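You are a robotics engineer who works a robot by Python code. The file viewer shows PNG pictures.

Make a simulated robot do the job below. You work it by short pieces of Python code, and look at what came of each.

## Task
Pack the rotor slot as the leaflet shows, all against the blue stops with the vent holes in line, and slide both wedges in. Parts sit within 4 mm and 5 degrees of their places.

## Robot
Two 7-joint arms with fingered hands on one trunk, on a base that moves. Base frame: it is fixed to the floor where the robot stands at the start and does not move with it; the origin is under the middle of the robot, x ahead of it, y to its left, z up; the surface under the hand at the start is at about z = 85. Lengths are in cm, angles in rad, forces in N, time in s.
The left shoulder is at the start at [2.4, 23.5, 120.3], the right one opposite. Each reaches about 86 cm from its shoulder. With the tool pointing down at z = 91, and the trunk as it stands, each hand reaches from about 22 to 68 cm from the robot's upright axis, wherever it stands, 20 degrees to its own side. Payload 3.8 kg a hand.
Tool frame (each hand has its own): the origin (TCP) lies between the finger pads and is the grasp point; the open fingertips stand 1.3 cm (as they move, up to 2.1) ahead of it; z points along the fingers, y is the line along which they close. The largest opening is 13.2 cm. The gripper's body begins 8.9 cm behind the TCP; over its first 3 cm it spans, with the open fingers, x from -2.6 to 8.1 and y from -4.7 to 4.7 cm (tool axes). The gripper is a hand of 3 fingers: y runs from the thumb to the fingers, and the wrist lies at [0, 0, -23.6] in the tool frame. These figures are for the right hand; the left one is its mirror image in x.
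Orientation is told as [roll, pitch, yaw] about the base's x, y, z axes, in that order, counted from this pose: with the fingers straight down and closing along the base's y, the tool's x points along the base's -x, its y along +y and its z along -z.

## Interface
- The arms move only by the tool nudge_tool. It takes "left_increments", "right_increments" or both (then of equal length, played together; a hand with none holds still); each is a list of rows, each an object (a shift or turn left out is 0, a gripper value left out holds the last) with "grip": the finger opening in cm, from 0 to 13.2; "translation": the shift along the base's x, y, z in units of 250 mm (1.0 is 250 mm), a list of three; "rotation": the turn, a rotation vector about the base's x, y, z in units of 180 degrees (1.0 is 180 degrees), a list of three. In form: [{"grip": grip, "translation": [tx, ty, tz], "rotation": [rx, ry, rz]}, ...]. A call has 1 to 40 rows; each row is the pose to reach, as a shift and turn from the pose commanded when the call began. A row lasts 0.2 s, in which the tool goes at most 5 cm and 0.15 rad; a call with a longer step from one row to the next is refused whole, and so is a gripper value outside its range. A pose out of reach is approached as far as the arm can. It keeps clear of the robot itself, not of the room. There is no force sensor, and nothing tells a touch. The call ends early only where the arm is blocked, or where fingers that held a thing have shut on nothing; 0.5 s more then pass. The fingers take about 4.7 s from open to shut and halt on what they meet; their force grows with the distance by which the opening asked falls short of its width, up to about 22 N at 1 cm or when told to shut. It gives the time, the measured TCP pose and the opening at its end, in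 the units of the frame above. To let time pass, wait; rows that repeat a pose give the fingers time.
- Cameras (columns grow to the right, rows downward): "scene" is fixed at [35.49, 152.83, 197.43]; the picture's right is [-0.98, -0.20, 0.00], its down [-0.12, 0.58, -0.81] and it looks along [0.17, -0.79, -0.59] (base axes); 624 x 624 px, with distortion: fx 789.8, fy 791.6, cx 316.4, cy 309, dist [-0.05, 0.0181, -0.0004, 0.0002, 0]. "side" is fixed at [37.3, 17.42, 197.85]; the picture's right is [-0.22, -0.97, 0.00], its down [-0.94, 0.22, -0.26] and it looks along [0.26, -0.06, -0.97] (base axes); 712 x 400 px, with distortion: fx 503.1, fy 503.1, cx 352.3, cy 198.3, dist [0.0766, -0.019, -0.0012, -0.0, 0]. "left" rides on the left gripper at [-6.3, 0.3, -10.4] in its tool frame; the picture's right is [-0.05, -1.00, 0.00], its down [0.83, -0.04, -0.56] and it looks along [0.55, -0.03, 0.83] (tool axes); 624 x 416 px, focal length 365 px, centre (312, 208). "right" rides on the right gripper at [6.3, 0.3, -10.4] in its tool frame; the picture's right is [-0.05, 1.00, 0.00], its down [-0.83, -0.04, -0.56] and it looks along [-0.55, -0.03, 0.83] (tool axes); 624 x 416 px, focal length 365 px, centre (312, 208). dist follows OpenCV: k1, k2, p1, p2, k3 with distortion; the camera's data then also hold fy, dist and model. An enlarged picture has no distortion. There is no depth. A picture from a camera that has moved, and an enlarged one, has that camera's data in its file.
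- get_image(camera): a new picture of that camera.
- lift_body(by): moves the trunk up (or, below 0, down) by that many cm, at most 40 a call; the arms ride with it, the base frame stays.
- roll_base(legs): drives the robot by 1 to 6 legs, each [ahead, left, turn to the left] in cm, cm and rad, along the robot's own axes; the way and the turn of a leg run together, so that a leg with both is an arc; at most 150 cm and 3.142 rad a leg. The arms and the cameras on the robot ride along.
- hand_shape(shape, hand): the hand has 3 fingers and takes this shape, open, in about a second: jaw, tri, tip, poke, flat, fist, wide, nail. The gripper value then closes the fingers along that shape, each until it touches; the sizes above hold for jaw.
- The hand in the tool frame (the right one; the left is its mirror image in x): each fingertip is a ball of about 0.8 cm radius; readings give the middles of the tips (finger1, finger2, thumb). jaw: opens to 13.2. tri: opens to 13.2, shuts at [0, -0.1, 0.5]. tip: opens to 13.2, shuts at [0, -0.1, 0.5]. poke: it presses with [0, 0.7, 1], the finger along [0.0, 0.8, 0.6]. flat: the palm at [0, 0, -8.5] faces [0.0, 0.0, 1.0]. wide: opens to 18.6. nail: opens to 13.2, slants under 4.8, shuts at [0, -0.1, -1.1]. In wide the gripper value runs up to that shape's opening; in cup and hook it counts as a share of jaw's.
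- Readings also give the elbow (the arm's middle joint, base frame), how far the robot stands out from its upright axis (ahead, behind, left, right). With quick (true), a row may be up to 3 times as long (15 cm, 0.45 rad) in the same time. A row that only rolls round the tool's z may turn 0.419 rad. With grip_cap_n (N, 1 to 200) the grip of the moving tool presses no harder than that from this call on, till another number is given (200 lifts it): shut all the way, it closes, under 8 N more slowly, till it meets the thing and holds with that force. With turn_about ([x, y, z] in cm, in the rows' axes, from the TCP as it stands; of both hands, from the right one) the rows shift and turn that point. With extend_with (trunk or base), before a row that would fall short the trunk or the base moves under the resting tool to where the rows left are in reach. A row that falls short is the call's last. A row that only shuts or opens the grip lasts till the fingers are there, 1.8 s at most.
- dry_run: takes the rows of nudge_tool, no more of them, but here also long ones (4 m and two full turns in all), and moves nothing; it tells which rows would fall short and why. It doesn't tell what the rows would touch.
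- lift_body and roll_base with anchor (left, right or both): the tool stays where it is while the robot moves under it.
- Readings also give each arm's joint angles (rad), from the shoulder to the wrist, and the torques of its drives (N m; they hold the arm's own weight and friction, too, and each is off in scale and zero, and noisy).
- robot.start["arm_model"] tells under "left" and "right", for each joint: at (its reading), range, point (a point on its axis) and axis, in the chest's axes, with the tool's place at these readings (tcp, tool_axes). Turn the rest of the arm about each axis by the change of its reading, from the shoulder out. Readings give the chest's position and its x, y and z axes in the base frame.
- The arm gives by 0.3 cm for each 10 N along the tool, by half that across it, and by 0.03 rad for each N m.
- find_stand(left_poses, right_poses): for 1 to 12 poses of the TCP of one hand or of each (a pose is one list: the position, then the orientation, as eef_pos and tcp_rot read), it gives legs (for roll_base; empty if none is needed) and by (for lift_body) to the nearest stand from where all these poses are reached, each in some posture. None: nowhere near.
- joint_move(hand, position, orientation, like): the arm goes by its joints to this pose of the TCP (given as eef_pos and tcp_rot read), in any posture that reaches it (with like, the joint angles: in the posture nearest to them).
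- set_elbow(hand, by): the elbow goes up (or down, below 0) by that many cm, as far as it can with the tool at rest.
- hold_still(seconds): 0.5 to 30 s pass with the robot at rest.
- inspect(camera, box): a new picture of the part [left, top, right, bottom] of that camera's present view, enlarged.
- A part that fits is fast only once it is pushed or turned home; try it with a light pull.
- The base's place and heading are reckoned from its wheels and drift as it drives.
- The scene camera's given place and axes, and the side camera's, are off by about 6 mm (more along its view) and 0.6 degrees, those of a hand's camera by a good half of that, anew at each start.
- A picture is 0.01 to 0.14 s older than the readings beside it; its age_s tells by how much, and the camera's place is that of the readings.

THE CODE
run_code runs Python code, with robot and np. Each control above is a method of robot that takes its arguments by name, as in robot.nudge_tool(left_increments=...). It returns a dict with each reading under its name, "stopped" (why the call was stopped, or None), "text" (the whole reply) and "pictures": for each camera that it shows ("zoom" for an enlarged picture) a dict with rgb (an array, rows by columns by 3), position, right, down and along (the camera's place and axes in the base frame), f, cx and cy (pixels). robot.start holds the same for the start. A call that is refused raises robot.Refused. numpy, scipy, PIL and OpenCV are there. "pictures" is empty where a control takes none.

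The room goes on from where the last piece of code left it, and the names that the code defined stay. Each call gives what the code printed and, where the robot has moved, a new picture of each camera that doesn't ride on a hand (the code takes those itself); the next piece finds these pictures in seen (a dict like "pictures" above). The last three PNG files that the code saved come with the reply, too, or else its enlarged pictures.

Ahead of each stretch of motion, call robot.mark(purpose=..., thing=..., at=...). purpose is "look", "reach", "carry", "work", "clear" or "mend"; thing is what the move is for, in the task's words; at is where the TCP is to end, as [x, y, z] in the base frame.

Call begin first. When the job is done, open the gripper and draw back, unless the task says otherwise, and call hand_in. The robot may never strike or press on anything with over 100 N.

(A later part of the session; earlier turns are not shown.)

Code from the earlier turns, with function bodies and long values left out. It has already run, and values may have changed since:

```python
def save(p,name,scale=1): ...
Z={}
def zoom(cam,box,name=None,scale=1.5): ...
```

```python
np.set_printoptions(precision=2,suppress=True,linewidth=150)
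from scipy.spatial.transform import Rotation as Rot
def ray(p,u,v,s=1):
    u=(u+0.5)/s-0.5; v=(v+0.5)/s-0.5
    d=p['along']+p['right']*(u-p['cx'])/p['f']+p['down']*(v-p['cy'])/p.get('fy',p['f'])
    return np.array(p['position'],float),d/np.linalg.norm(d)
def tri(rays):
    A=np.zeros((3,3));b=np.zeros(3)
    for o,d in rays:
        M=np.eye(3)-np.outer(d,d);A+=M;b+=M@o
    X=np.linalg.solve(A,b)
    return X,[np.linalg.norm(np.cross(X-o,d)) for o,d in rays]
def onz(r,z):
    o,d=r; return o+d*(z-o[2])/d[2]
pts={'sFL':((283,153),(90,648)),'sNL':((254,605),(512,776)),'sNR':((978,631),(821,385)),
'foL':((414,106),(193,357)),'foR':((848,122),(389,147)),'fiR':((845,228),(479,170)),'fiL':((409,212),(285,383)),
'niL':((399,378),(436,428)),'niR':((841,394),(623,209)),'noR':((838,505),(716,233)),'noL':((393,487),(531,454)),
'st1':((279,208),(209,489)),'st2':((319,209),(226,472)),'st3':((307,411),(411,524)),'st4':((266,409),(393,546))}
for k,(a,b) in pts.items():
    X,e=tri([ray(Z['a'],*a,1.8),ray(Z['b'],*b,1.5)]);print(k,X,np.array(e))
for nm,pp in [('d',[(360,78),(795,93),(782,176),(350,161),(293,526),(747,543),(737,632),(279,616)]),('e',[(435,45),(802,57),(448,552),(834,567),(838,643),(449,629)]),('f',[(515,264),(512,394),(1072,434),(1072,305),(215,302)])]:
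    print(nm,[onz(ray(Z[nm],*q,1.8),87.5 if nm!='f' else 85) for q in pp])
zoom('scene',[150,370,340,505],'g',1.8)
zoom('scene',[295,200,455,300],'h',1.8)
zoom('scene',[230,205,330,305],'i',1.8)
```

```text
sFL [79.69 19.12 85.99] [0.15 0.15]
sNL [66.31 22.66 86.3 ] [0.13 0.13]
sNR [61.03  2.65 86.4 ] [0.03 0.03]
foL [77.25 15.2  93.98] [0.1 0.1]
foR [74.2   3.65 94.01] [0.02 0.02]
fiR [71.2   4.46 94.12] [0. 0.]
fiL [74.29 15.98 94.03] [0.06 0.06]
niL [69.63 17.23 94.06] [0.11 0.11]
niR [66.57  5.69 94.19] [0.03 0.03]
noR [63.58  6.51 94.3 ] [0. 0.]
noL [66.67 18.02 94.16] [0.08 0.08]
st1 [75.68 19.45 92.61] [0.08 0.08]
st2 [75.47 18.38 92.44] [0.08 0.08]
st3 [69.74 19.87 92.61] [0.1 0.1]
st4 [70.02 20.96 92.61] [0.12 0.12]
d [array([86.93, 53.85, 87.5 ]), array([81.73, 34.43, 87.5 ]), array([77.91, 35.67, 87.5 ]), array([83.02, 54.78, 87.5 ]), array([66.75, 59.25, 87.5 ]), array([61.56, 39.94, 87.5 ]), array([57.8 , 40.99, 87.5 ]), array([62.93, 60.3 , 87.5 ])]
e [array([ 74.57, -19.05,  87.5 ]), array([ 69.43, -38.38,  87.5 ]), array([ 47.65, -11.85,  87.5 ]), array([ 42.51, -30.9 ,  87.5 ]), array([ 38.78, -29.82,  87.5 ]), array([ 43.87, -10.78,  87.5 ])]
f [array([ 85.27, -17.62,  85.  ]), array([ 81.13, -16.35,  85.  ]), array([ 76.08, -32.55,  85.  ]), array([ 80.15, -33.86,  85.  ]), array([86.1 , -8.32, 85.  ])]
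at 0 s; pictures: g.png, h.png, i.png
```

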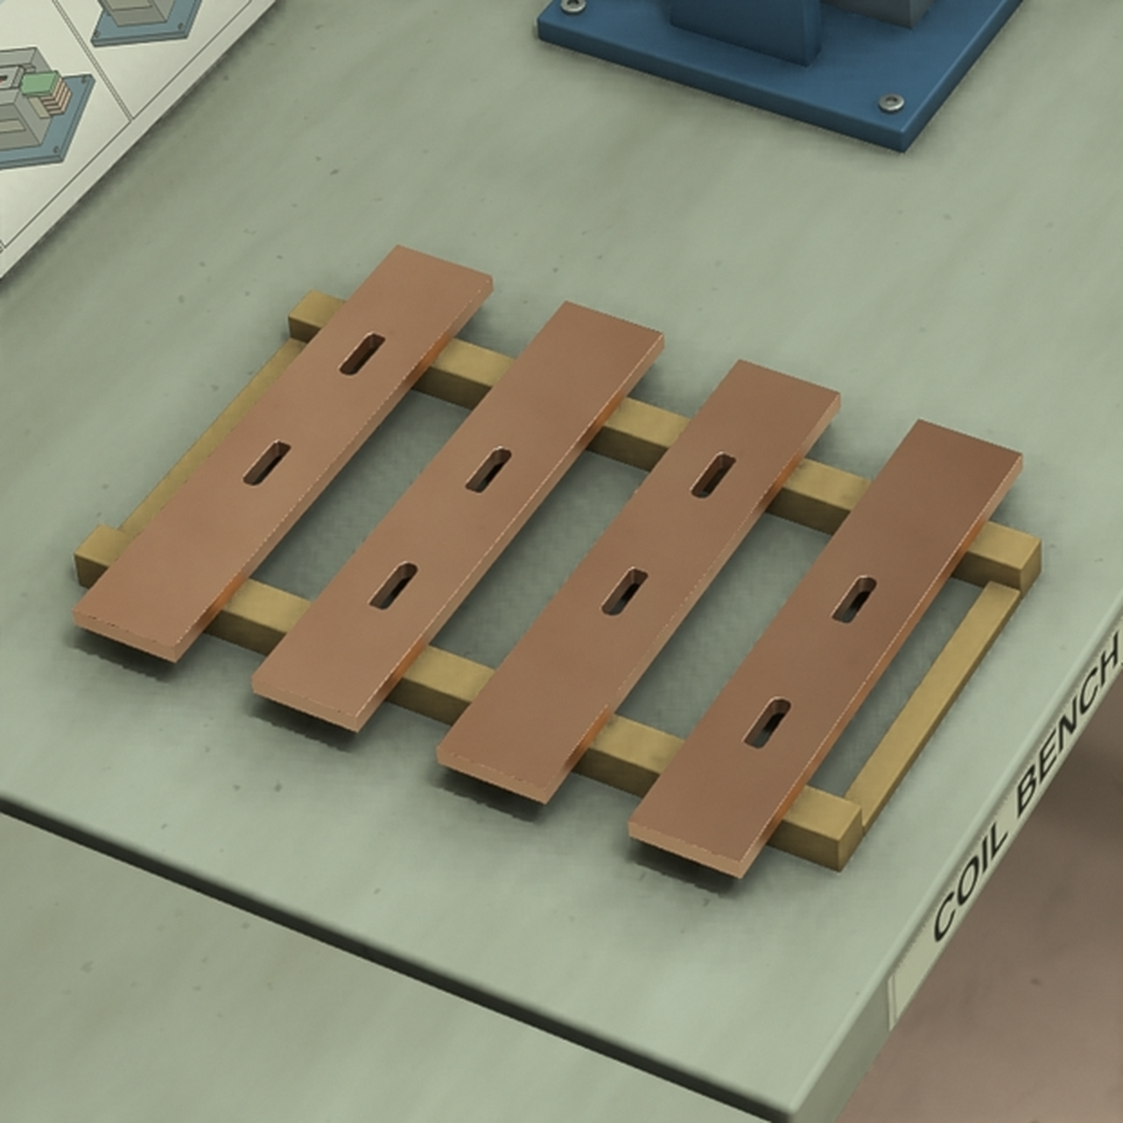

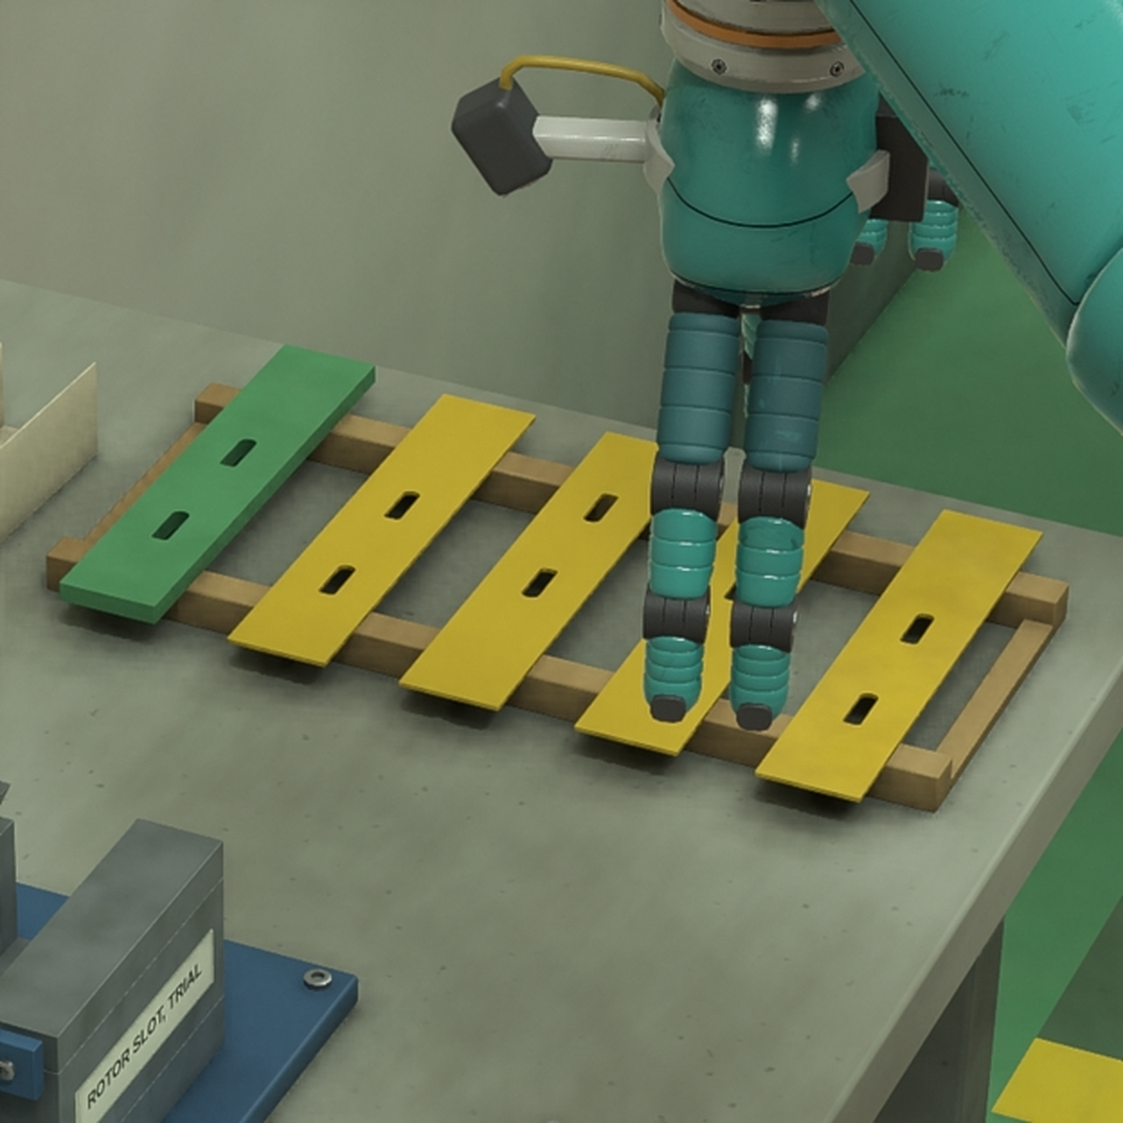

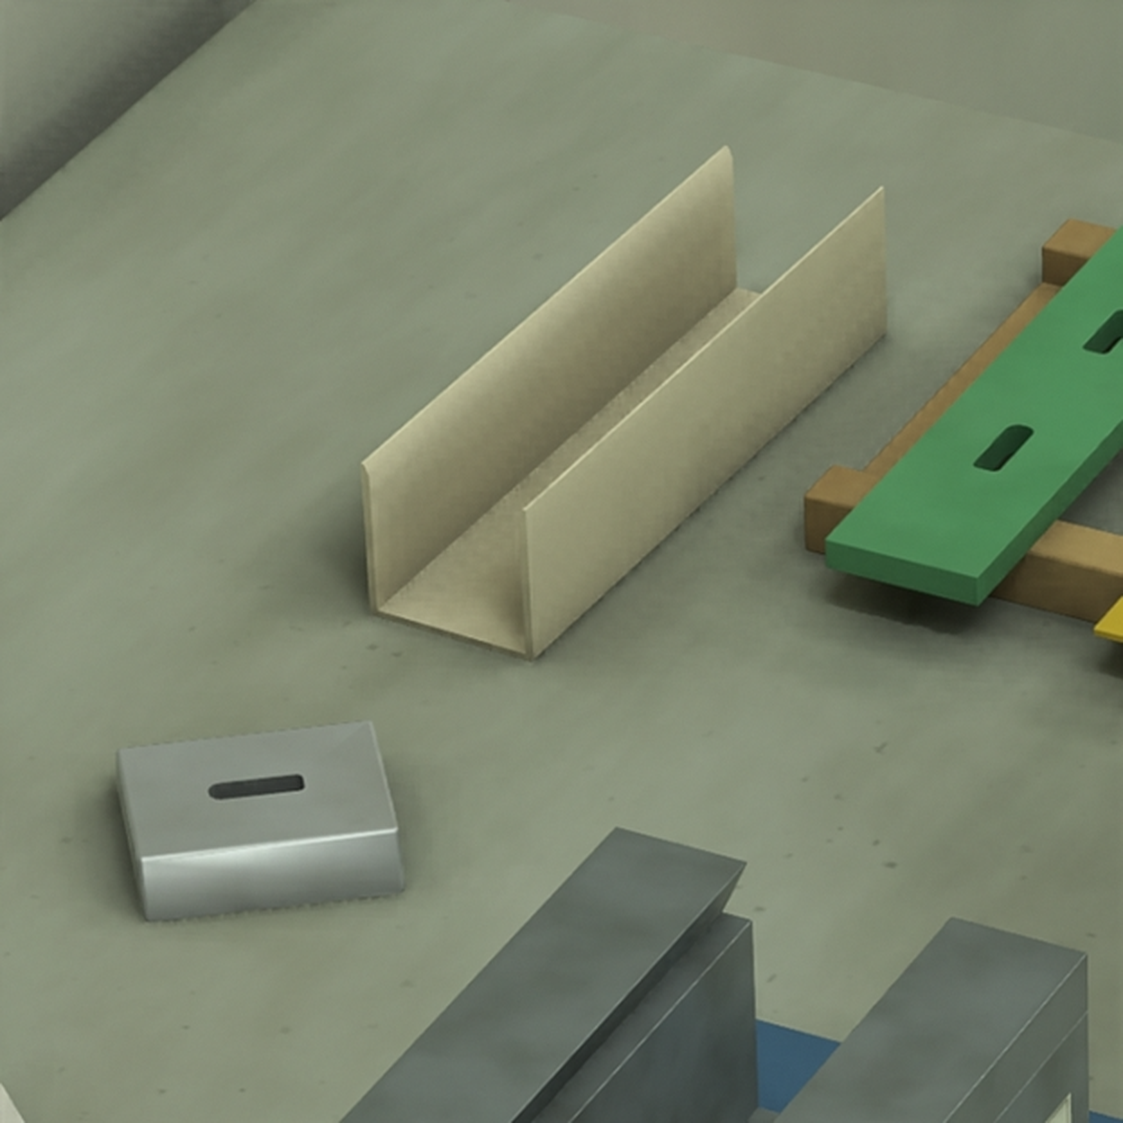

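```python
from scipy.optimize import least_squares
CAM={'a':'side','b':'scene','c':'side','d':'side','e':'side','f':'side','g':'scene','h':'scene','i':'scene','right0':'right','left0':'left'}
SC={'a':1.8,'b':1.5,'d':1.8,'e':1.8,'f':1.8,'g':1.8,'h':1.8,'i':1.8,'right0':2,'left0':2}
OBS=[]
def add(im,**kw):
    for k,v in kw.items(): OBS.append((im,k,v))
for k,(a,b) in pts.items(): add('a',**{k:a}); add('b',**{k:b})
add('a',sFR=(985,178),flL=(421,287),flR=(835,301),ledR=(842,246),ledL=(412,231))
add('b',flR=(487,341),ledR=(484,211),ledL=(291,423))
add('g',sNL=(891,101)); add('h',sNR=(317,977),niR=(139,819),noR=(223,840),noL=(55,1036)); add('i',foR=(617,827),fiR=(746,862),ledR=(752,921),niR=(953,918),noR=(1086,953))
add('d',sFL=(1132,72),sNL=(1113,358)); add('e',sFR=(112,126),sNR=(108,371))
add('d',C0FL=(360,78),C0FR=(793,93),C0NR=(782,174),C0NL=(350,160),C1FL=(338,222),C1FR=(778,238),C1NR=(768,323),C1NL=(327,306),C2FL=(316,371),C2FR=(762,387),C2NR=(752,475),C2NL=(304,459),C3FL=(293,526),C3FR=(746,542),C3NR=(736,632),C3NL=(279,616),
 C0h0=(538,125),C0h1=(668,129),C1h0=(452,268),C1h1=(584,273),C2h0=(499,421),C2h1=(633,426),C3h0=(410,575),C3h1=(546,580))
add('g',C0FL=(73,610),C0FR=(397,245),C0NR=(493,277),C0NL=(175,648),C1FL=(252,679),C1FR=(567,301),C1NR=(664,334),C1NL=(357,717),C2FL=(437,749),C2FR=(741,360),C2NR=(840,394),C2NL=(545,788),C3FL=(628,822),C3FR=(920,419),C3NR=(1022,454),C3NL=(740,863),
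 C0h0=(267,462),C0h1=(362,354),C1h0=(393,585),C1h1=(488,470),C2h0=(625,590),C2h1=(714,475),C3h0=(767,722),C3h1=(854,599))
add('e',GFL=(437,45),GFR=(802,57),GNR=(805,124),GNL=(438,112),Y0FL=(436,168),Y0FR=(805,182),Y0NR=(809,251),Y0NL=(438,238),Y1FL=(440,292),Y1FR=(813,306),Y1NL=(442,364),Y2FL=(443,420),Y2NL=(445,494),Y3FL=(447,552),Y3FR=(833,567),Y3NR=(838,643),Y3NL=(449,629),
 Gh0=(536,81),Gh1=(646,85),Y0h0=(538,207),Y0h1=(649,211),Y1h0=(600,334),Y1h1=(712,338),Y2h0=(548,461),Y3h1=(670,599))
add('h',GFL=(60,584),GFR=(285,345),GNR=(375,366),GNL=(154,607),Y0FL=(228,638),Y0FR=(444,394),Y0NR=(535,415),Y0NL=(324,663),Y1FL=(400,682),Y1FR=(607,432),Y1NL=(499,707),Y2FL=(576,727),Y2NR=(869,491),Y2NL=(677,752),Y3FL=(756,772),Y3FR=(945,510),Y3NR=(1042,533),Y3NL=(860,798),
 Gh0=(170,525),Gh1=(238,452),Y0h0=(336,580),Y0h1=(402,505),Y1h0=(539,583),Y1h1=(601,507),Y3h0=(860,709),Y3h1=(917,629))
add('right0',Y3NL=(806,87),Y3FL=(776,181),Y3FR=(316,81),Y2NL=(755,243),Y2FL=(731,319),Y2FR=(320,240),Y2NR=(318,155),Y1NL=(714,370),Y1FL=(695,431),Y1FR=(323,367),Y1NR=(321,299),Y0NL=(681,473),Y0FL=(665,524),Y0FR=(325,471),Y0NR=(324,416),GNL=(654,566),GFL=(641,610),GFR=(324,564),GNR=(323,517),
 Y3h0=(667,107),Y3h1=(526,76),Y2h0=(632,261),Y2h1=(507,236),Y1h0=(547,374),Y1h1=(431,353),Y0h0=(581,485),Y0h1=(477,468),Gh0=(561,577),Gh1=(464,563),sNR=(921,583),
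 LnL=(686,695),LnR=(433,656),LfL=(668,733),LfR=(426,696),WAh=(796,694))
add('f',LfL=(541,199),LfR=(1114,241),LnL=(537,335),LnR=(1115,379),LbL=(512,394),LbR=(1073,435),WA0=(101,271),WA1=(220,193),WA2=(335,337),WA3=(213,415),WAb0=(80,298),WAb3=(197,444),WAh=(217,302),Gh0=(865,609),Gh1=(1069,617))
add('i',LfL=(363,462),LfR=(727,146),LnL=(526,511),LnR=(884,186),LbL=(533,658),LbR=(887,333),WA0=(141,857),WA1=(119,750),WA2=(371,722),WA3=(397,828),WAb0=(146,919),WAb3=(404,889),WAh=(257,787),Gh0=(1003,447),GFL=(826,538),GNL=(976,578))
COR={c:np.zeros(6) for c in ['side','scene','left','right']}
def campose(im,cor=None):
    p=Z[im]; c=(cor or COR)[CAM[im]]
    R=np.array([p['right'],p['down'],p['along']]).T
    return np.array(p['position'])+R@c[:3], R@Rot.from_rotvec(c[3:]).as_matrix()
def proj(im,X,cor=None,s=1):
    o,R=campose(im,cor);p=Z[im]; Y=(np.asarray(X)-o)@R
    uv=np.stack([p['cx']+p['f']*Y[...,0]/Y[...,2],p['cy']+p.get('fy',p['f'])*Y[...,1]/Y[...,2]],-1)
    return (uv+0.5)*s-0.5
def cray(im,uv,s=None):
    s=s or SC[im];o,R=campose(im);p=Z[im];u,v=(np.array(uv)+0.5)/s-0.5
    d=R@np.array([(u-p['cx'])/p['f'],(v-p['cy'])/p.get('fy',p['f']),1]);return o,d/np.linalg.norm(d)
names=sorted({k for _,k,_ in OBS if len({CAM[i] for i,kk,_ in OBS if kk==k})>1})
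P={k:tri([cray(i,v) for i,kk,v in OBS if kk==k])[0] for k in names}
groups=[[k for k in names if k.startswith(g)] for g in ['C','Y','G']]+[['foL','foR','fiL','fiR','niL','niR','noL','noR'],['sFL','sNL','sNR']]
def res(x):
    cor={c:x[6*i:6*i+6] for i,c in enumerate(COR)}; Q=dict(zip(names,x[24:].reshape(-1,3)));r=[]
    for im in SC:
        oo=[(k,v) for i,k,v in OBS if i==im and k in Q]
        if oo: r+=list(((proj(im,[Q[k] for k,_ in oo],cor,SC[im])-np.array([v for _,v in oo]))/1.0).ravel())
    for c in cor:
        f=1 if c in('side','scene') else .55
        r+=list(cor[c]/(f*np.array([.4,.4,.7,.007,.007,.007])))
    for g in groups:
        z=np.array([Q[k][2] for k in g]); r+=list((z-z.mean())/0.02)
    return np.array(r)
x0=np.r_[np.zeros(24),np.array([P[k] for k in names]).ravel()]
sol=least_squares(res,x0,loss='soft_l1',x_scale='jac',max_nfev=30)
COR={c:sol.x[6*i:6*i+6] for i,c in enumerate(COR)};P=dict(zip(names,sol.x[24:].reshape(-1,3)))
print(np.sqrt(np.mean(sol.fun**2)));
for c in COR: print(c,COR[c][:3],np.degrees(COR[c][3:]))
d=sum(P[a+'L']-P[a+'R'] for a in ['fo','fi','ni','no']); TH=np.arctan2(-d[0],d[1]);print(np.degrees(TH))
RT=Rot.from_euler('z',TH).as_matrix()
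for k in names: print(k,P[k]@RT)
```

```text
9.01034950618578
side [ 0.06 -0.01 -0.17] [-0.03  0.03 -0.2 ]
scene [ 0.01  0.   -0.5 ] [-0.   -0.02  0.56]
left [-0. -0. -0.] [0. 0. 0.]
right [ 0.27 -0.11  0.15] [ 0.34  0.43 -0.1 ]
-14.830777313700986
C0FL [70.17 74.48 87.02]
C0FR [70.23 54.49 87.02]
C0NL [66.2  74.41 87.02]
C0NR [66.24 54.5  87.02]
C0h0 [68.23 65.94 87.03]
C0h1 [68.25 59.96 87.03]
C1FL [63.19 74.49 87.03]
C1FR [63.22 54.42 87.02]
C1NL [59.25 74.41 87.03]
C1NR [59.25 54.47 87.02]
C1h0 [61.28 68.99 87.03]
C1h1 [61.27 63.   87.03]
C2FL [56.22 74.46 87.03]
C2FR [56.23 54.43 87.02]
C2NL [52.27 74.4  87.04]
C2NR [52.28 54.48 87.02]
C2h0 [54.28 65.9  87.04]
C2h1 [54.26 59.92 87.04]
C3FL [49.24 74.45 87.03]
C3FR [49.25 54.41 87.03]
C3NL [45.28 74.44 87.04]
C3NR [45.32 54.44 87.03]
C3h0 [47.29 68.97 87.04]
C3h1 [47.3  62.98 87.04]
GFL [77.26  0.41 87.02]
GFR [ 77.28 -19.55  87.01]
GNL [73.31  0.42 87.01]
GNR [ 73.33 -19.55  87.01]
Gh0 [75.31 -5.05 87.02]
Gh1 [ 75.31 -11.05  87.02]
LbL [82.8   4.82 84.71]
LbR [ 82.11 -12.28  84.58]
LfL [87.25  4.67 88.85]
LfR [ 86.53 -12.37  88.77]
LnL [82.82  4.84 88.79]
LnR [ 82.06 -12.14  88.86]
WA0 [85.87 17.52 85.91]
WA1 [88.61 13.91 85.87]
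WA2 [83.96 10.39 85.87]
WA3 [81.2  14.08 85.97]
WAb0 [85.53 18.05 84.65]
WAb3 [80.88 14.42 84.59]
WAh [84.91 13.99 85.97]
Y0FL [70.24  0.45 86.51]
Y0FR [ 70.25 -19.53  86.51]
Y0NL [66.29  0.44 86.51]
Y0NR [ 66.34 -19.52  86.52]
Y0h0 [68.29 -5.01 86.51]
Y0h1 [ 68.27 -11.03  86.51]
Y1FL [63.24  0.41 86.52]
Y1FR [ 63.26 -19.53  86.52]
Y1NL [59.29  0.39 86.52]
Y1h0 [61.3  -8.08 86.52]
Y1h1 [ 61.28 -14.11  86.52]
Y2FL [56.26  0.4  86.52]
Y2NL [52.3   0.38 86.52]
Y2NR [ 52.39 -19.64  86.52]
Y2h0 [54.31 -5.07 86.52]
Y3FL [49.28  0.38 86.53]
Y3FR [ 49.29 -19.63  86.52]
Y3NL [45.32  0.37 86.53]
Y3NR [ 45.35 -19.59  86.52]
Y3h0 [47.33 -5.12 86.52]
Y3h1 [ 47.33 -11.12  86.52]
fiL [67.73 34.42 94.09]
fiR [67.73 22.45 94.1 ]
flR [67.63 22.45 87.83]
foL [70.79 34.44 94.09]
foR [70.78 22.46 94.09]
ledL [67.65 34.4  92.67]
ledR [67.63 22.46 92.66]
niL [62.91 34.42 94.09]
niR [62.93 22.43 94.1 ]
noL [59.89 34.41 94.1 ]
noR [59.87 22.42 94.12]
sFL [72.16 38.87 86.14]
sNL [58.39 38.83 86.16]
sNR [58.41 18.03 86.16]
st1 [68.21 38.14 92.64]
st2 [68.29 37.04 92.48]
st3 [62.37 37.01 92.56]
st4 [62.36 38.13 92.57]
at 0 s; pictures: none, as the robot has not moved
```

```python
for i,k,v in OBS:
    if k in P:
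        e=proj(i,P[k],None,SC[i])-v
        if np.linalg.norm(e)>2: print(i,k,e)
zoom('side',[305,232,425,298],'j',1.8)
zoom('scene',[325,290,425,390],'k',1.8)
zoom('scene',[245,265,345,365],'l',2.4)
CAM.update(j='side',k='scene',l='scene');SC.update(j=1.8,k=1.8,l=2.4)
```

```text
b sFL [ 0.23 -2.33]
a noR [ 0.91 -1.84]
h noL [1.33 2.54]
d C0FR [-2.73 -0.14]
e GFR [-2.25  0.23]
right0 sNR [ 106.   -172.66]
at 0 s; pictures: j.png, k.png, l.png
```

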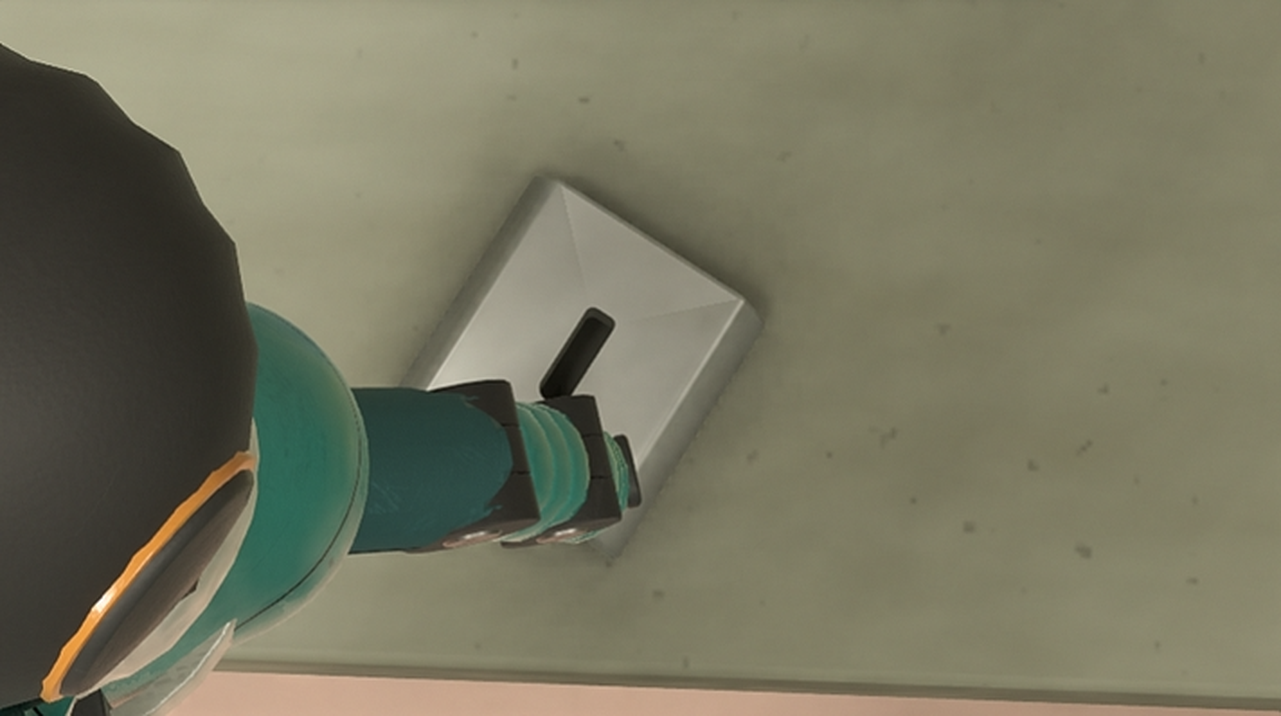

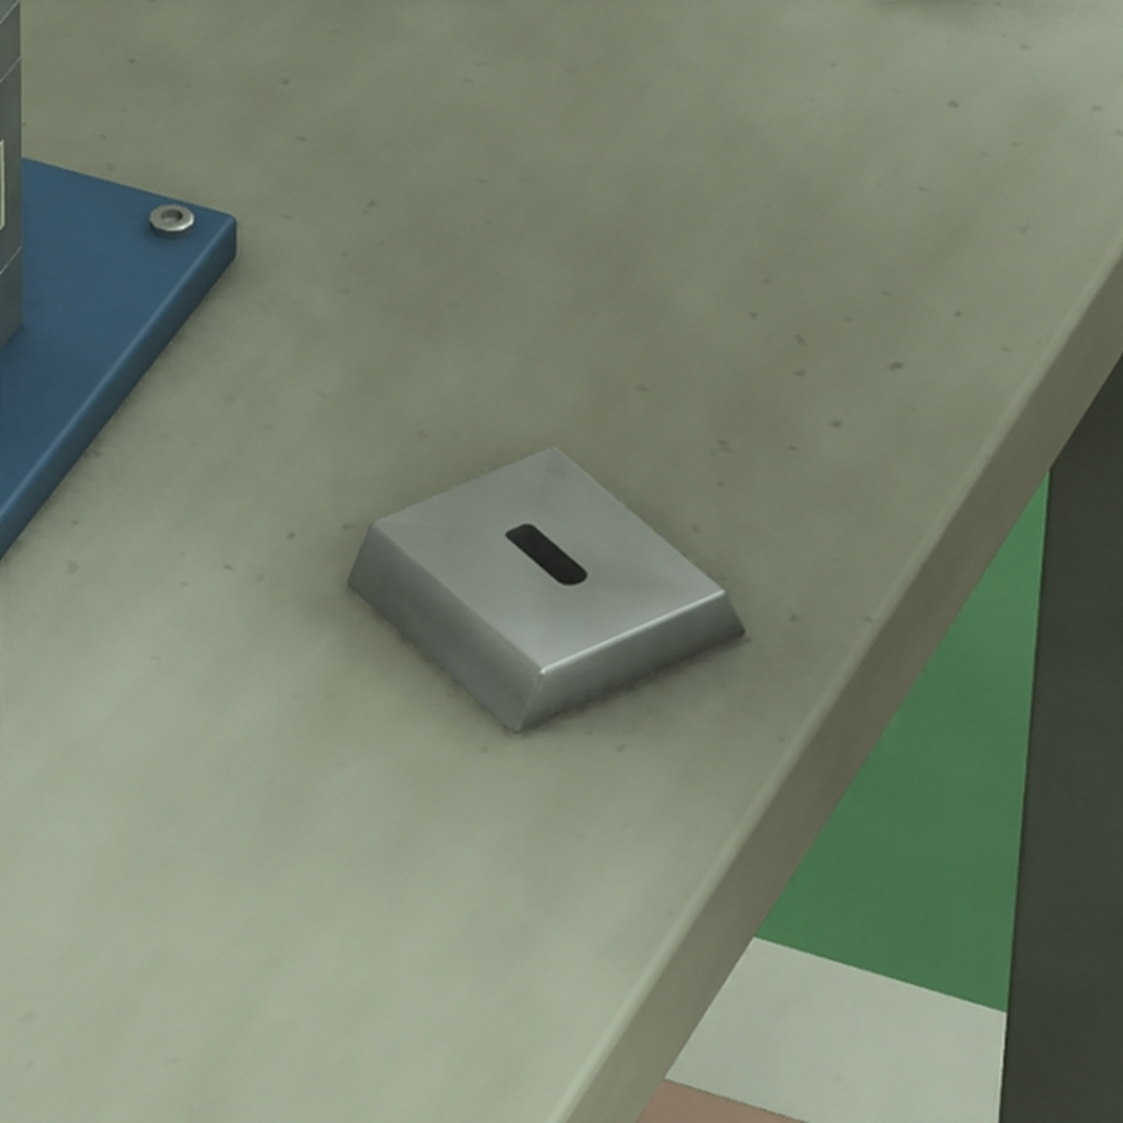

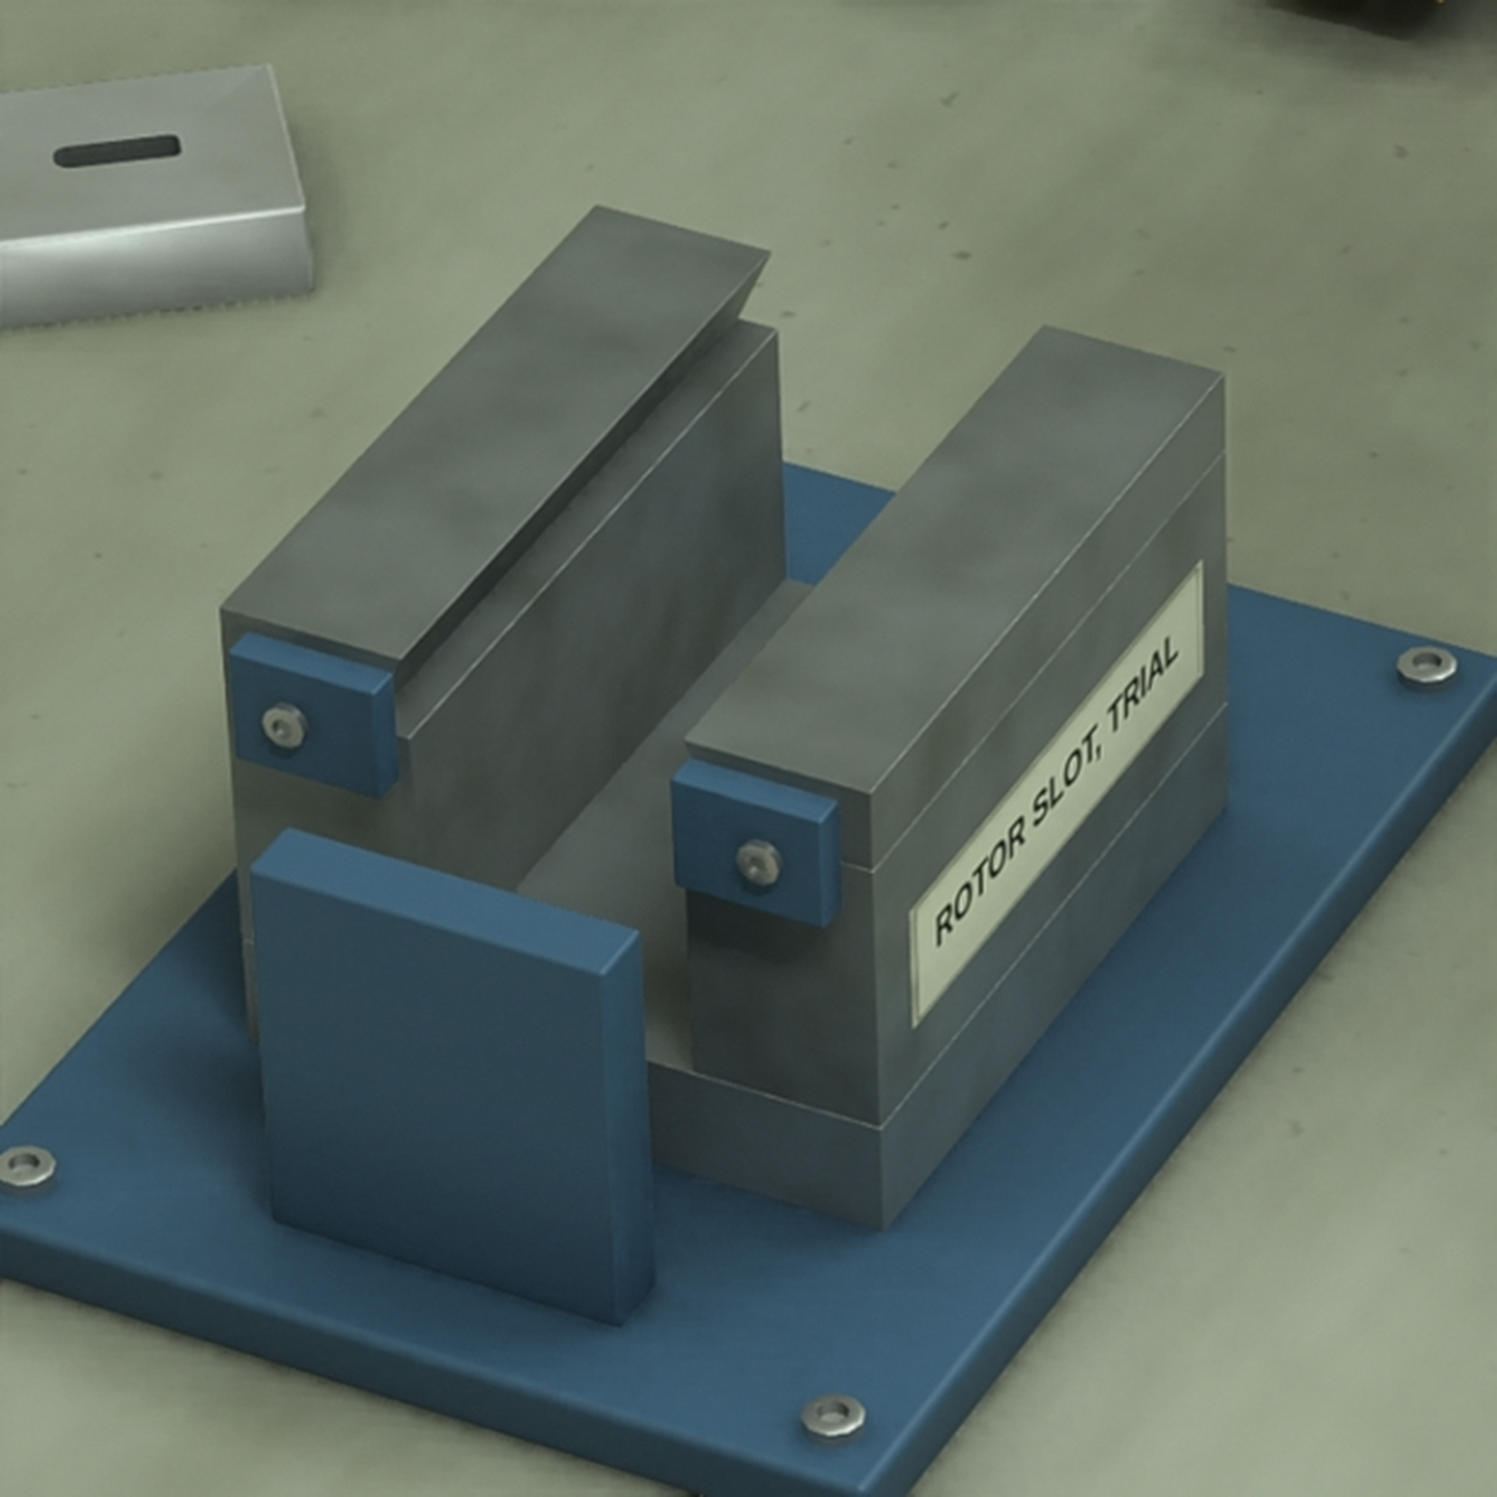

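```python
OBS=[(i,('sFR' if (i,k)==('right0','sNR') else k),v) for i,k,v in OBS]
add('l',foL=(220,607),foR=(597,205),fiR=(770,251),fiL=(398,660),ledR=(777,329),ledL=(408,740),niL=(685,743),niR=(1045,325),noR=(1224,373),noL=(871,794),flR=(786,578),sFL=(25,1165),sNL=(833,1413),sNR=(1426,663),st1=(252,867),st2=(288,827),st3=(640,931),st4=(604,975))
add('k',sNR=(171,216),WB0=(371,523),WB1=(555,446),WB2=(724,591),WB3=(541,672),WBb0=(347,583),WBb3=(516,735),WBb2=(747,633),WBh=(546,554))
add('j',WB0=(557,179),WB1=(744,300),WBb0=(535,175),WBh=(578,354))
def BA0():
    global names,P,COR,groups
    names=sorted({k for _,k,_ in OBS if len({CAM[i] for i,kk,_ in OBS if kk==k})>1})
    P={k:tri([cray(i,v) for i,kk,v in OBS if kk==k])[0] for k in names}
    groups=[[k for k in names if k.startswith(g)] for g in ['C','Y','G']]+[['foL','foR','fiL','fiR','niL','niR','noL','noR'],['sFL','sNL','sNR','sFR']]
    x0=np.r_[np.concatenate([COR[c] for c in COR]),np.array([P[k] for k in names]).ravel()]
    sol=least_squares(res,x0,x_scale='jac',max_nfev=30)
    COR={c:sol.x[6*i:6*i+6] for i,c in enumerate(COR)};P=dict(zip(names,sol.x[24:].reshape(-1,3)))
    print(np.sqrt(np.mean(sol.fun**2)));
    for c in COR: print(c,COR[c][:3],np.degrees(COR[c][3:]))
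BA0()
d=sum(P[a+'L']-P[a+'R'] for a in ['fo','fi','ni','no']); TH=np.arctan2(-d[0],d[1]);print(np.degrees(TH))
RT=Rot.from_euler('z',TH).as_matrix()
for k in names:
    if k[0] not in 'CYG' or 'h' in k: print(k,P[k]@RT)
zt=P['WBb0'][2]
print('edge',onz(cray('j',(800,672)),zt)@RT, 'WB',[onz(cray('k',q),z)@RT for q,z in [((724,591),P['WB0'][2]),((541,672),P['WB0'][2]),((516,735),zt),((747,633),zt)]])
print('groove',onz(cray('l',(738,318)),P['ledR'][2])@RT)
```

```text
0.5355715118782505
side [ 0.18 -0.01 -0.18] [ 0.21  0.19 -0.07]
scene [ 0.1   0.01 -0.05] [ 0.17 -0.1   0.9 ]
left [ 0. -0.  0.] [-0. -0. -0.]
right [0.05 0.03 0.12] [0.02 0.06 0.  ]
-14.976441611428033
C0h0 [68.62 65.6  87.22]
C0h1 [68.64 59.62 87.22]
C1h0 [61.66 68.65 87.22]
C1h1 [61.65 62.67 87.22]
C2h0 [54.65 65.58 87.22]
C2h1 [54.63 59.61 87.22]
C3h0 [47.66 68.64 87.22]
C3h1 [47.66 62.66 87.22]
Gh0 [75.67 -5.31 87.35]
Gh1 [ 75.66 -11.32  87.35]
LbL [83.16  4.56 85.09]
LbR [ 82.49 -12.55  84.95]
LfL [87.58  4.4  89.24]
LfR [ 86.88 -12.63  89.17]
LnL [83.17  4.57 89.16]
LnR [ 82.4  -12.4   89.23]
WA0 [86.22 17.25 86.3 ]
WA1 [88.95 13.64 86.28]
WA2 [84.31 10.12 86.26]
WA3 [81.56 13.81 86.34]
WAb0 [85.88 17.77 85.04]
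WAb3 [81.24 14.14 84.96]
WAh [85.26 13.71 86.35]
WB0 [50.69 25.52 86.31]
WB1 [48.3  21.54 86.3 ]
WBb0 [50.99 25.98 84.97]
WBh [47.05 24.96 86.33]
Y0h0 [68.68 -5.3  86.75]
Y0h1 [ 68.66 -11.32  86.76]
Y1h0 [61.67 -8.34 86.75]
Y1h1 [ 61.65 -14.35  86.76]
Y2h0 [54.67 -5.31 86.76]
Y3h0 [47.69 -5.31 86.75]
Y3h1 [ 47.68 -11.32  86.75]
fiL [68.06 34.15 94.37]
fiR [68.05 22.18 94.39]
flR [67.97 22.18 88.15]
foL [71.11 34.15 94.38]
foR [71.11 22.18 94.38]
ledL [67.99 34.13 92.9 ]
ledR [67.96 22.2  92.95]
niL [63.23 34.16 94.36]
niR [63.25 22.18 94.38]
noL [60.18 34.14 94.37]
noR [60.18 22.18 94.39]
sFL [72.52 38.56 86.42]
sFR [72.53 17.78 86.42]
sNL [58.75 38.54 86.42]
sNR [58.77 17.77 86.43]
st1 [68.55 37.86 92.88]
st2 [68.58 36.75 92.83]
st3 [62.69 36.72 92.81]
st4 [62.69 37.85 92.79]
edge [40.81 20.13 84.97] WB [array([43.35, 24.51, 86.31]), array([45.66, 28.48, 86.31]), array([45.94, 29.  , 84.97]), array([42.99, 24.  , 84.97])]
groove [68.67 22.17 92.95]
at 0 s; pictures: none, as the robot has not moved
```

```python
def bp(u,v,z,yaw): return [float(a) for a in RT@np.array([u,v,z])]+[0,0,float(np.radians(yaw)+TH)]
Rp=[bp(84.7,-10.7,88.3,87.6),bp(84.7,-10.7,97,87.6),bp(47.68,-16.5,87.2,90),bp(75.67,-16.5,87.5,90),bp(61.66,-3.2,87.2,-90),bp(65.65,16,89,90),bp(65.65,16,100,90),bp(85.26,13.7,86.5,37),bp(65.65,27,94,90)]
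Lp=[bp(47.66,58.5,87.3,-90),bp(68.63,69.7,87.3,90),bp(68.63,69.7,96,90),bp(65.65,16,89,-90),bp(65.65,13,89,-90),bp(65.65,16,98,-90),bp(47.05,24.96,86.5,-30.7)]
r=robot.find_stand(left_poses=Lp,right_poses=Rp);print(r['text'])
r=robot.find_stand(left_poses=Lp,right_poses=Rp[2:7]);print(r['text'])
zoom('scene',[380,180,624,620],'m',1.8);CAM['m']='scene';SC['m']=1.8
```

```text
legs: [[30.0, 22.5, 0.0]]
by: -10.0
legs: [[22.5, 15.0, 0.0], [0.0, 0.0, -0.262]]
by: -10.0
at 0 s; pictures: scene, side, m.png
```

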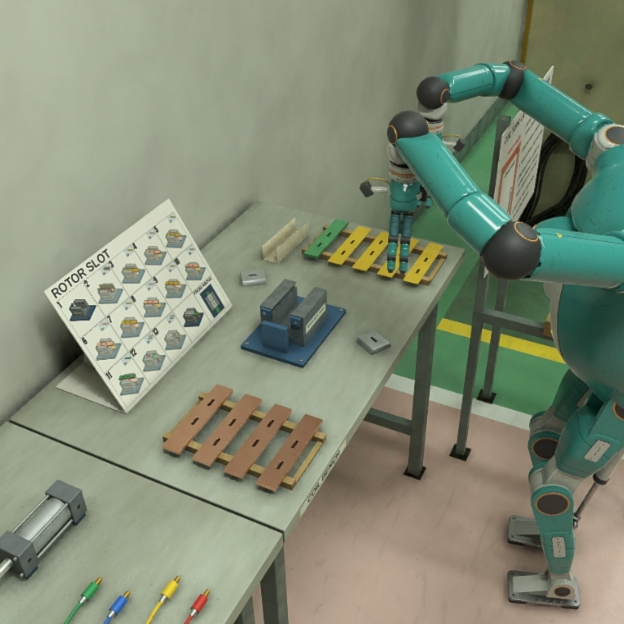

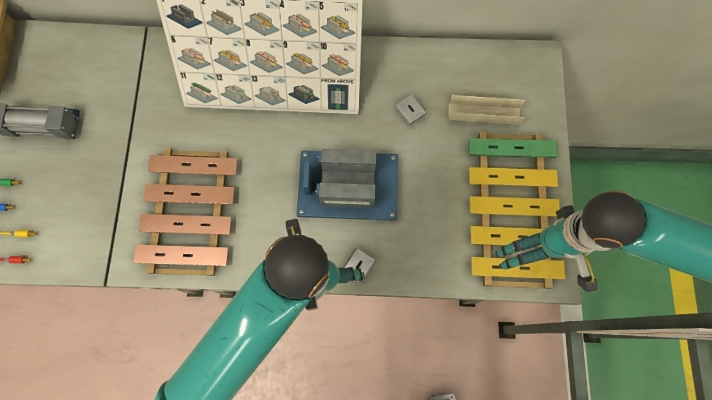

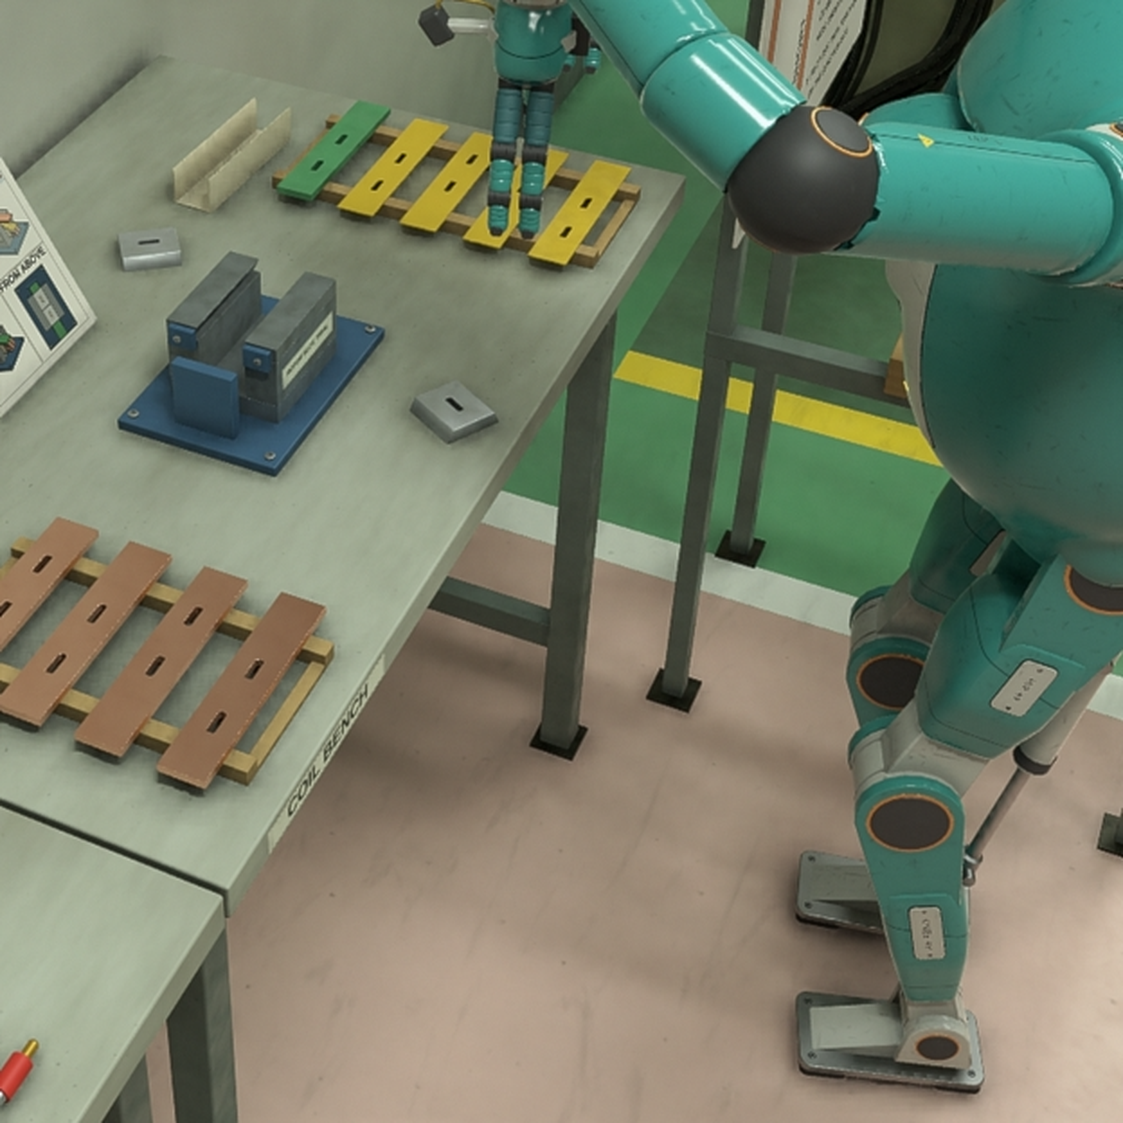

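```python
def ony(r,y): o,d=r; return o+d*(y-o[1])/d[1]
print([ony(cray('m',q),y) for q,y in [((888,280),0),((905,380),0),((935,460),0),((960,70),0),((850,750),10),((797,1020),10)]])
print('sign leg',onz(cray('m',(675,690)),0)@RT,'bench leg',onz(cray('m',(560,740)),0)@RT, 'leaflet', onz(cray('m',(97,323)),85)@RT)
AM=robot.start['arm_model']
def fk(h,q):
    m=AM[h];R=np.eye(3);t=np.zeros(3);pts=[]
    for a,p,d in zip(m['axis'],m['point'],np.array(q)-m['at']):
        p=np.array(p);pts.append(R@p+t);Ri=Rot.from_rotvec(np.array(a)/np.linalg.norm(a)*d).as_matrix()
        t=t+R@(p-Ri@p);R=R@Ri
    return R@np.array(m['tcp'])+t,R@np.array(m['tool_axes']).T,pts
R0=np.diag([-1.,1,-1])
def Rtool(rpy): return Rot.from_euler('xyz',rpy).as_matrix()@R0
S=robot.start
CA=np.array(S['chest axes']).T;CP=np.array(S['chest position'])
for h in['left','right']:
    p,R,pp=fk(h,S[h+'_joint angles']);print(CP+CA@p,CA@R,CP+CA@pp[3])
def ik(h,pose,cp,ca,q0):
    pt=ca.T@(np.array(pose[:3])-cp);Rt=ca.T@Rtool(pose[3:]);rg=np.array(AM[h]['range'])
    def f(q):
        p,R,_=fk(h,q);return np.r_[p-pt,30*Rot.from_matrix(R@Rt.T).as_rotvec(),0.1*(q-q0)]
    s=least_squares(f,np.clip(q0,rg[:,0]+.06,rg[:,1]-.06),bounds=(rg[:,0]+.05,rg[:,1]-.05),max_nfev=40)
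    return s.x,np.linalg.norm(s.fun[:6]),cp+ca@fk(h,s.x)[2][3]
for st in [(22,24)]:
    cp=RT@(np.array([st[0],st[1],0])+CP);ca=RT@CA
    for h,pp in(('right',Rp),('left',Lp)):
        for p in pp:
            q0=np.array(AM[h]['at']);q0[6]+=(p[5]-TH)*(1 if h=='left' else -1)
            q,e,el=ik(h,p,cp,ca,q0);print(h,np.array(p[:3])@RT,round(np.degrees(p[5]-TH)),q,round(e,2),el@RT)
```

```text
[array([15.11,  0.  , 96.3 ]), array([11.96,  0.  , 85.56]), array([ 7.84,  0.  , 76.67]), array([ 12.58,   0.  , 117.58]), array([11.6 , 10.  , 47.06]), array([11.16, 10.  ,  3.11])]
sign leg [ 36.72 -32.87   0.  ] bench leg [ 47.5  -17.83   0.  ] leaflet [83.82 26.39 85.  ]
[ 45.94  21.28 117.5 ] [[-1. -0.  0.]
 [-0.  1. -0.]
 [-0. -0. -1.]] [ 26.75  41.91 131.01]
[ 44.29 -19.53 109.4 ] [[-1.  0. -0.]
 [ 0.  1.  0.]
 [ 0.  0. -1.]] [ 26.68 -43.3  128.59]
right [ 84.7 -10.7  88.3] 88 [ 1.43  0.74 -1.27  0.6   1.58 -1.43 -2.95] 0.68 [ 54.31 -11.57 115.92]
right [ 84.7 -10.7  97. ] 88 [ 1.55  0.79 -1.24  0.62  1.58 -1.58 -2.95] 0.36 [ 54.41 -11.88 120.23]
right [ 47.68 -16.5   87.2 ] 90 [ 1.25  1.89 -1.64  2.33  1.44 -0.99 -2.4 ] 0.0 [ 27.49 -31.05 127.43]
right [ 75.67 -16.5   87.5 ] 90 [ 1.33  1.15 -1.37  1.19  1.66 -1.32 -2.83] 0.0 [ 47.28 -22.65 118.27]
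right [61.66 -3.2  87.2 ] -90 [ 1.32  1.29 -1.41  2.    1.49 -1.26  1.01] 0.0 [ 44.02 -25.54 120.04]
right [65.65 16.   89.  ] 90 [ 1.5   0.76 -1.4   1.73  1.51 -1.4  -1.86] 0.0 [ 54.6  -11.29 117.93]
right [ 65.65  16.   100.  ] 90 [ 1.68  0.83 -1.31  1.75  1.7  -1.54 -1.87] 0.0 [ 54.2  -11.63 124.25]
right [85.26 13.7  86.5 ] 37 [ 1.58  0.17 -1.34  0.19  1.59 -1.4  -1.9 ] 0.6 [ 55.66   7.13 114.79]
right [65.65 27.   94.  ] 90 [ 1.68  0.48 -1.38  1.51  1.61 -1.46 -1.78] 0.0 [ 56.75  -1.39 120.67]
left [47.66 58.5  87.3 ] -90 [ 1.21  1.76 -1.53  2.44 -1.78  1.08 -2.14] 0.0 [ 31.24  78.79 125.53]
left [68.63 69.7  87.3 ] 90 [ 1.16  1.39 -1.27  1.46 -1.5   1.28  0.32] 0.0 [ 40.57  75.78 119.33]
left [68.63 69.7  96.  ] 90 [ 1.35  1.48 -1.3   1.5  -1.41  1.42  0.31] 0.0 [ 39.65  75.96 123.61]
left [65.65 16.   89.  ] -90 [ 1.61  0.29 -1.38  1.33 -1.63  1.44 -1.79] 0.0 [ 56.45  44.17 116.65]
left [65.65 13.   89.  ] -90 [ 1.64  0.2  -1.39  1.21 -1.61  1.44 -1.8 ] 0.0 [ 55.96  40.98 116.77]
left [65.65 16.   98.  ] -90 [ 1.75  0.35 -1.32  1.36 -1.5   1.55 -1.78] 0.0 [ 56.58  44.49 122.15]
left [47.05 24.96 86.5 ] -31 [ 1.61  0.55 -1.6   2.2  -1.78  1.3  -0.1 ] 0.01 [ 56.46  52.06 118.62]
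at 0 s; pictures: none, as the robot has not moved
```

```python
def zoom(cam,box,name,scale=1.8):
    r=robot.inspect(camera=cam,box=[int(round(b)) for b in box]); z=r['pictures']['zoom']
    Z[name]=z;CAM[name]=cam;SC[name]=scale or 1
    if scale: save(z,name+'.png',scale)
    return z
zoom('scene',[440,40,624,260],'n',1.5);zoom('side',[480,270,712,400],'o',1.5)
for q in [(43,291),(169,199),(126,413),(233,309)]: pass
```

```text
at 0 s; pictures: n.png, o.png
```

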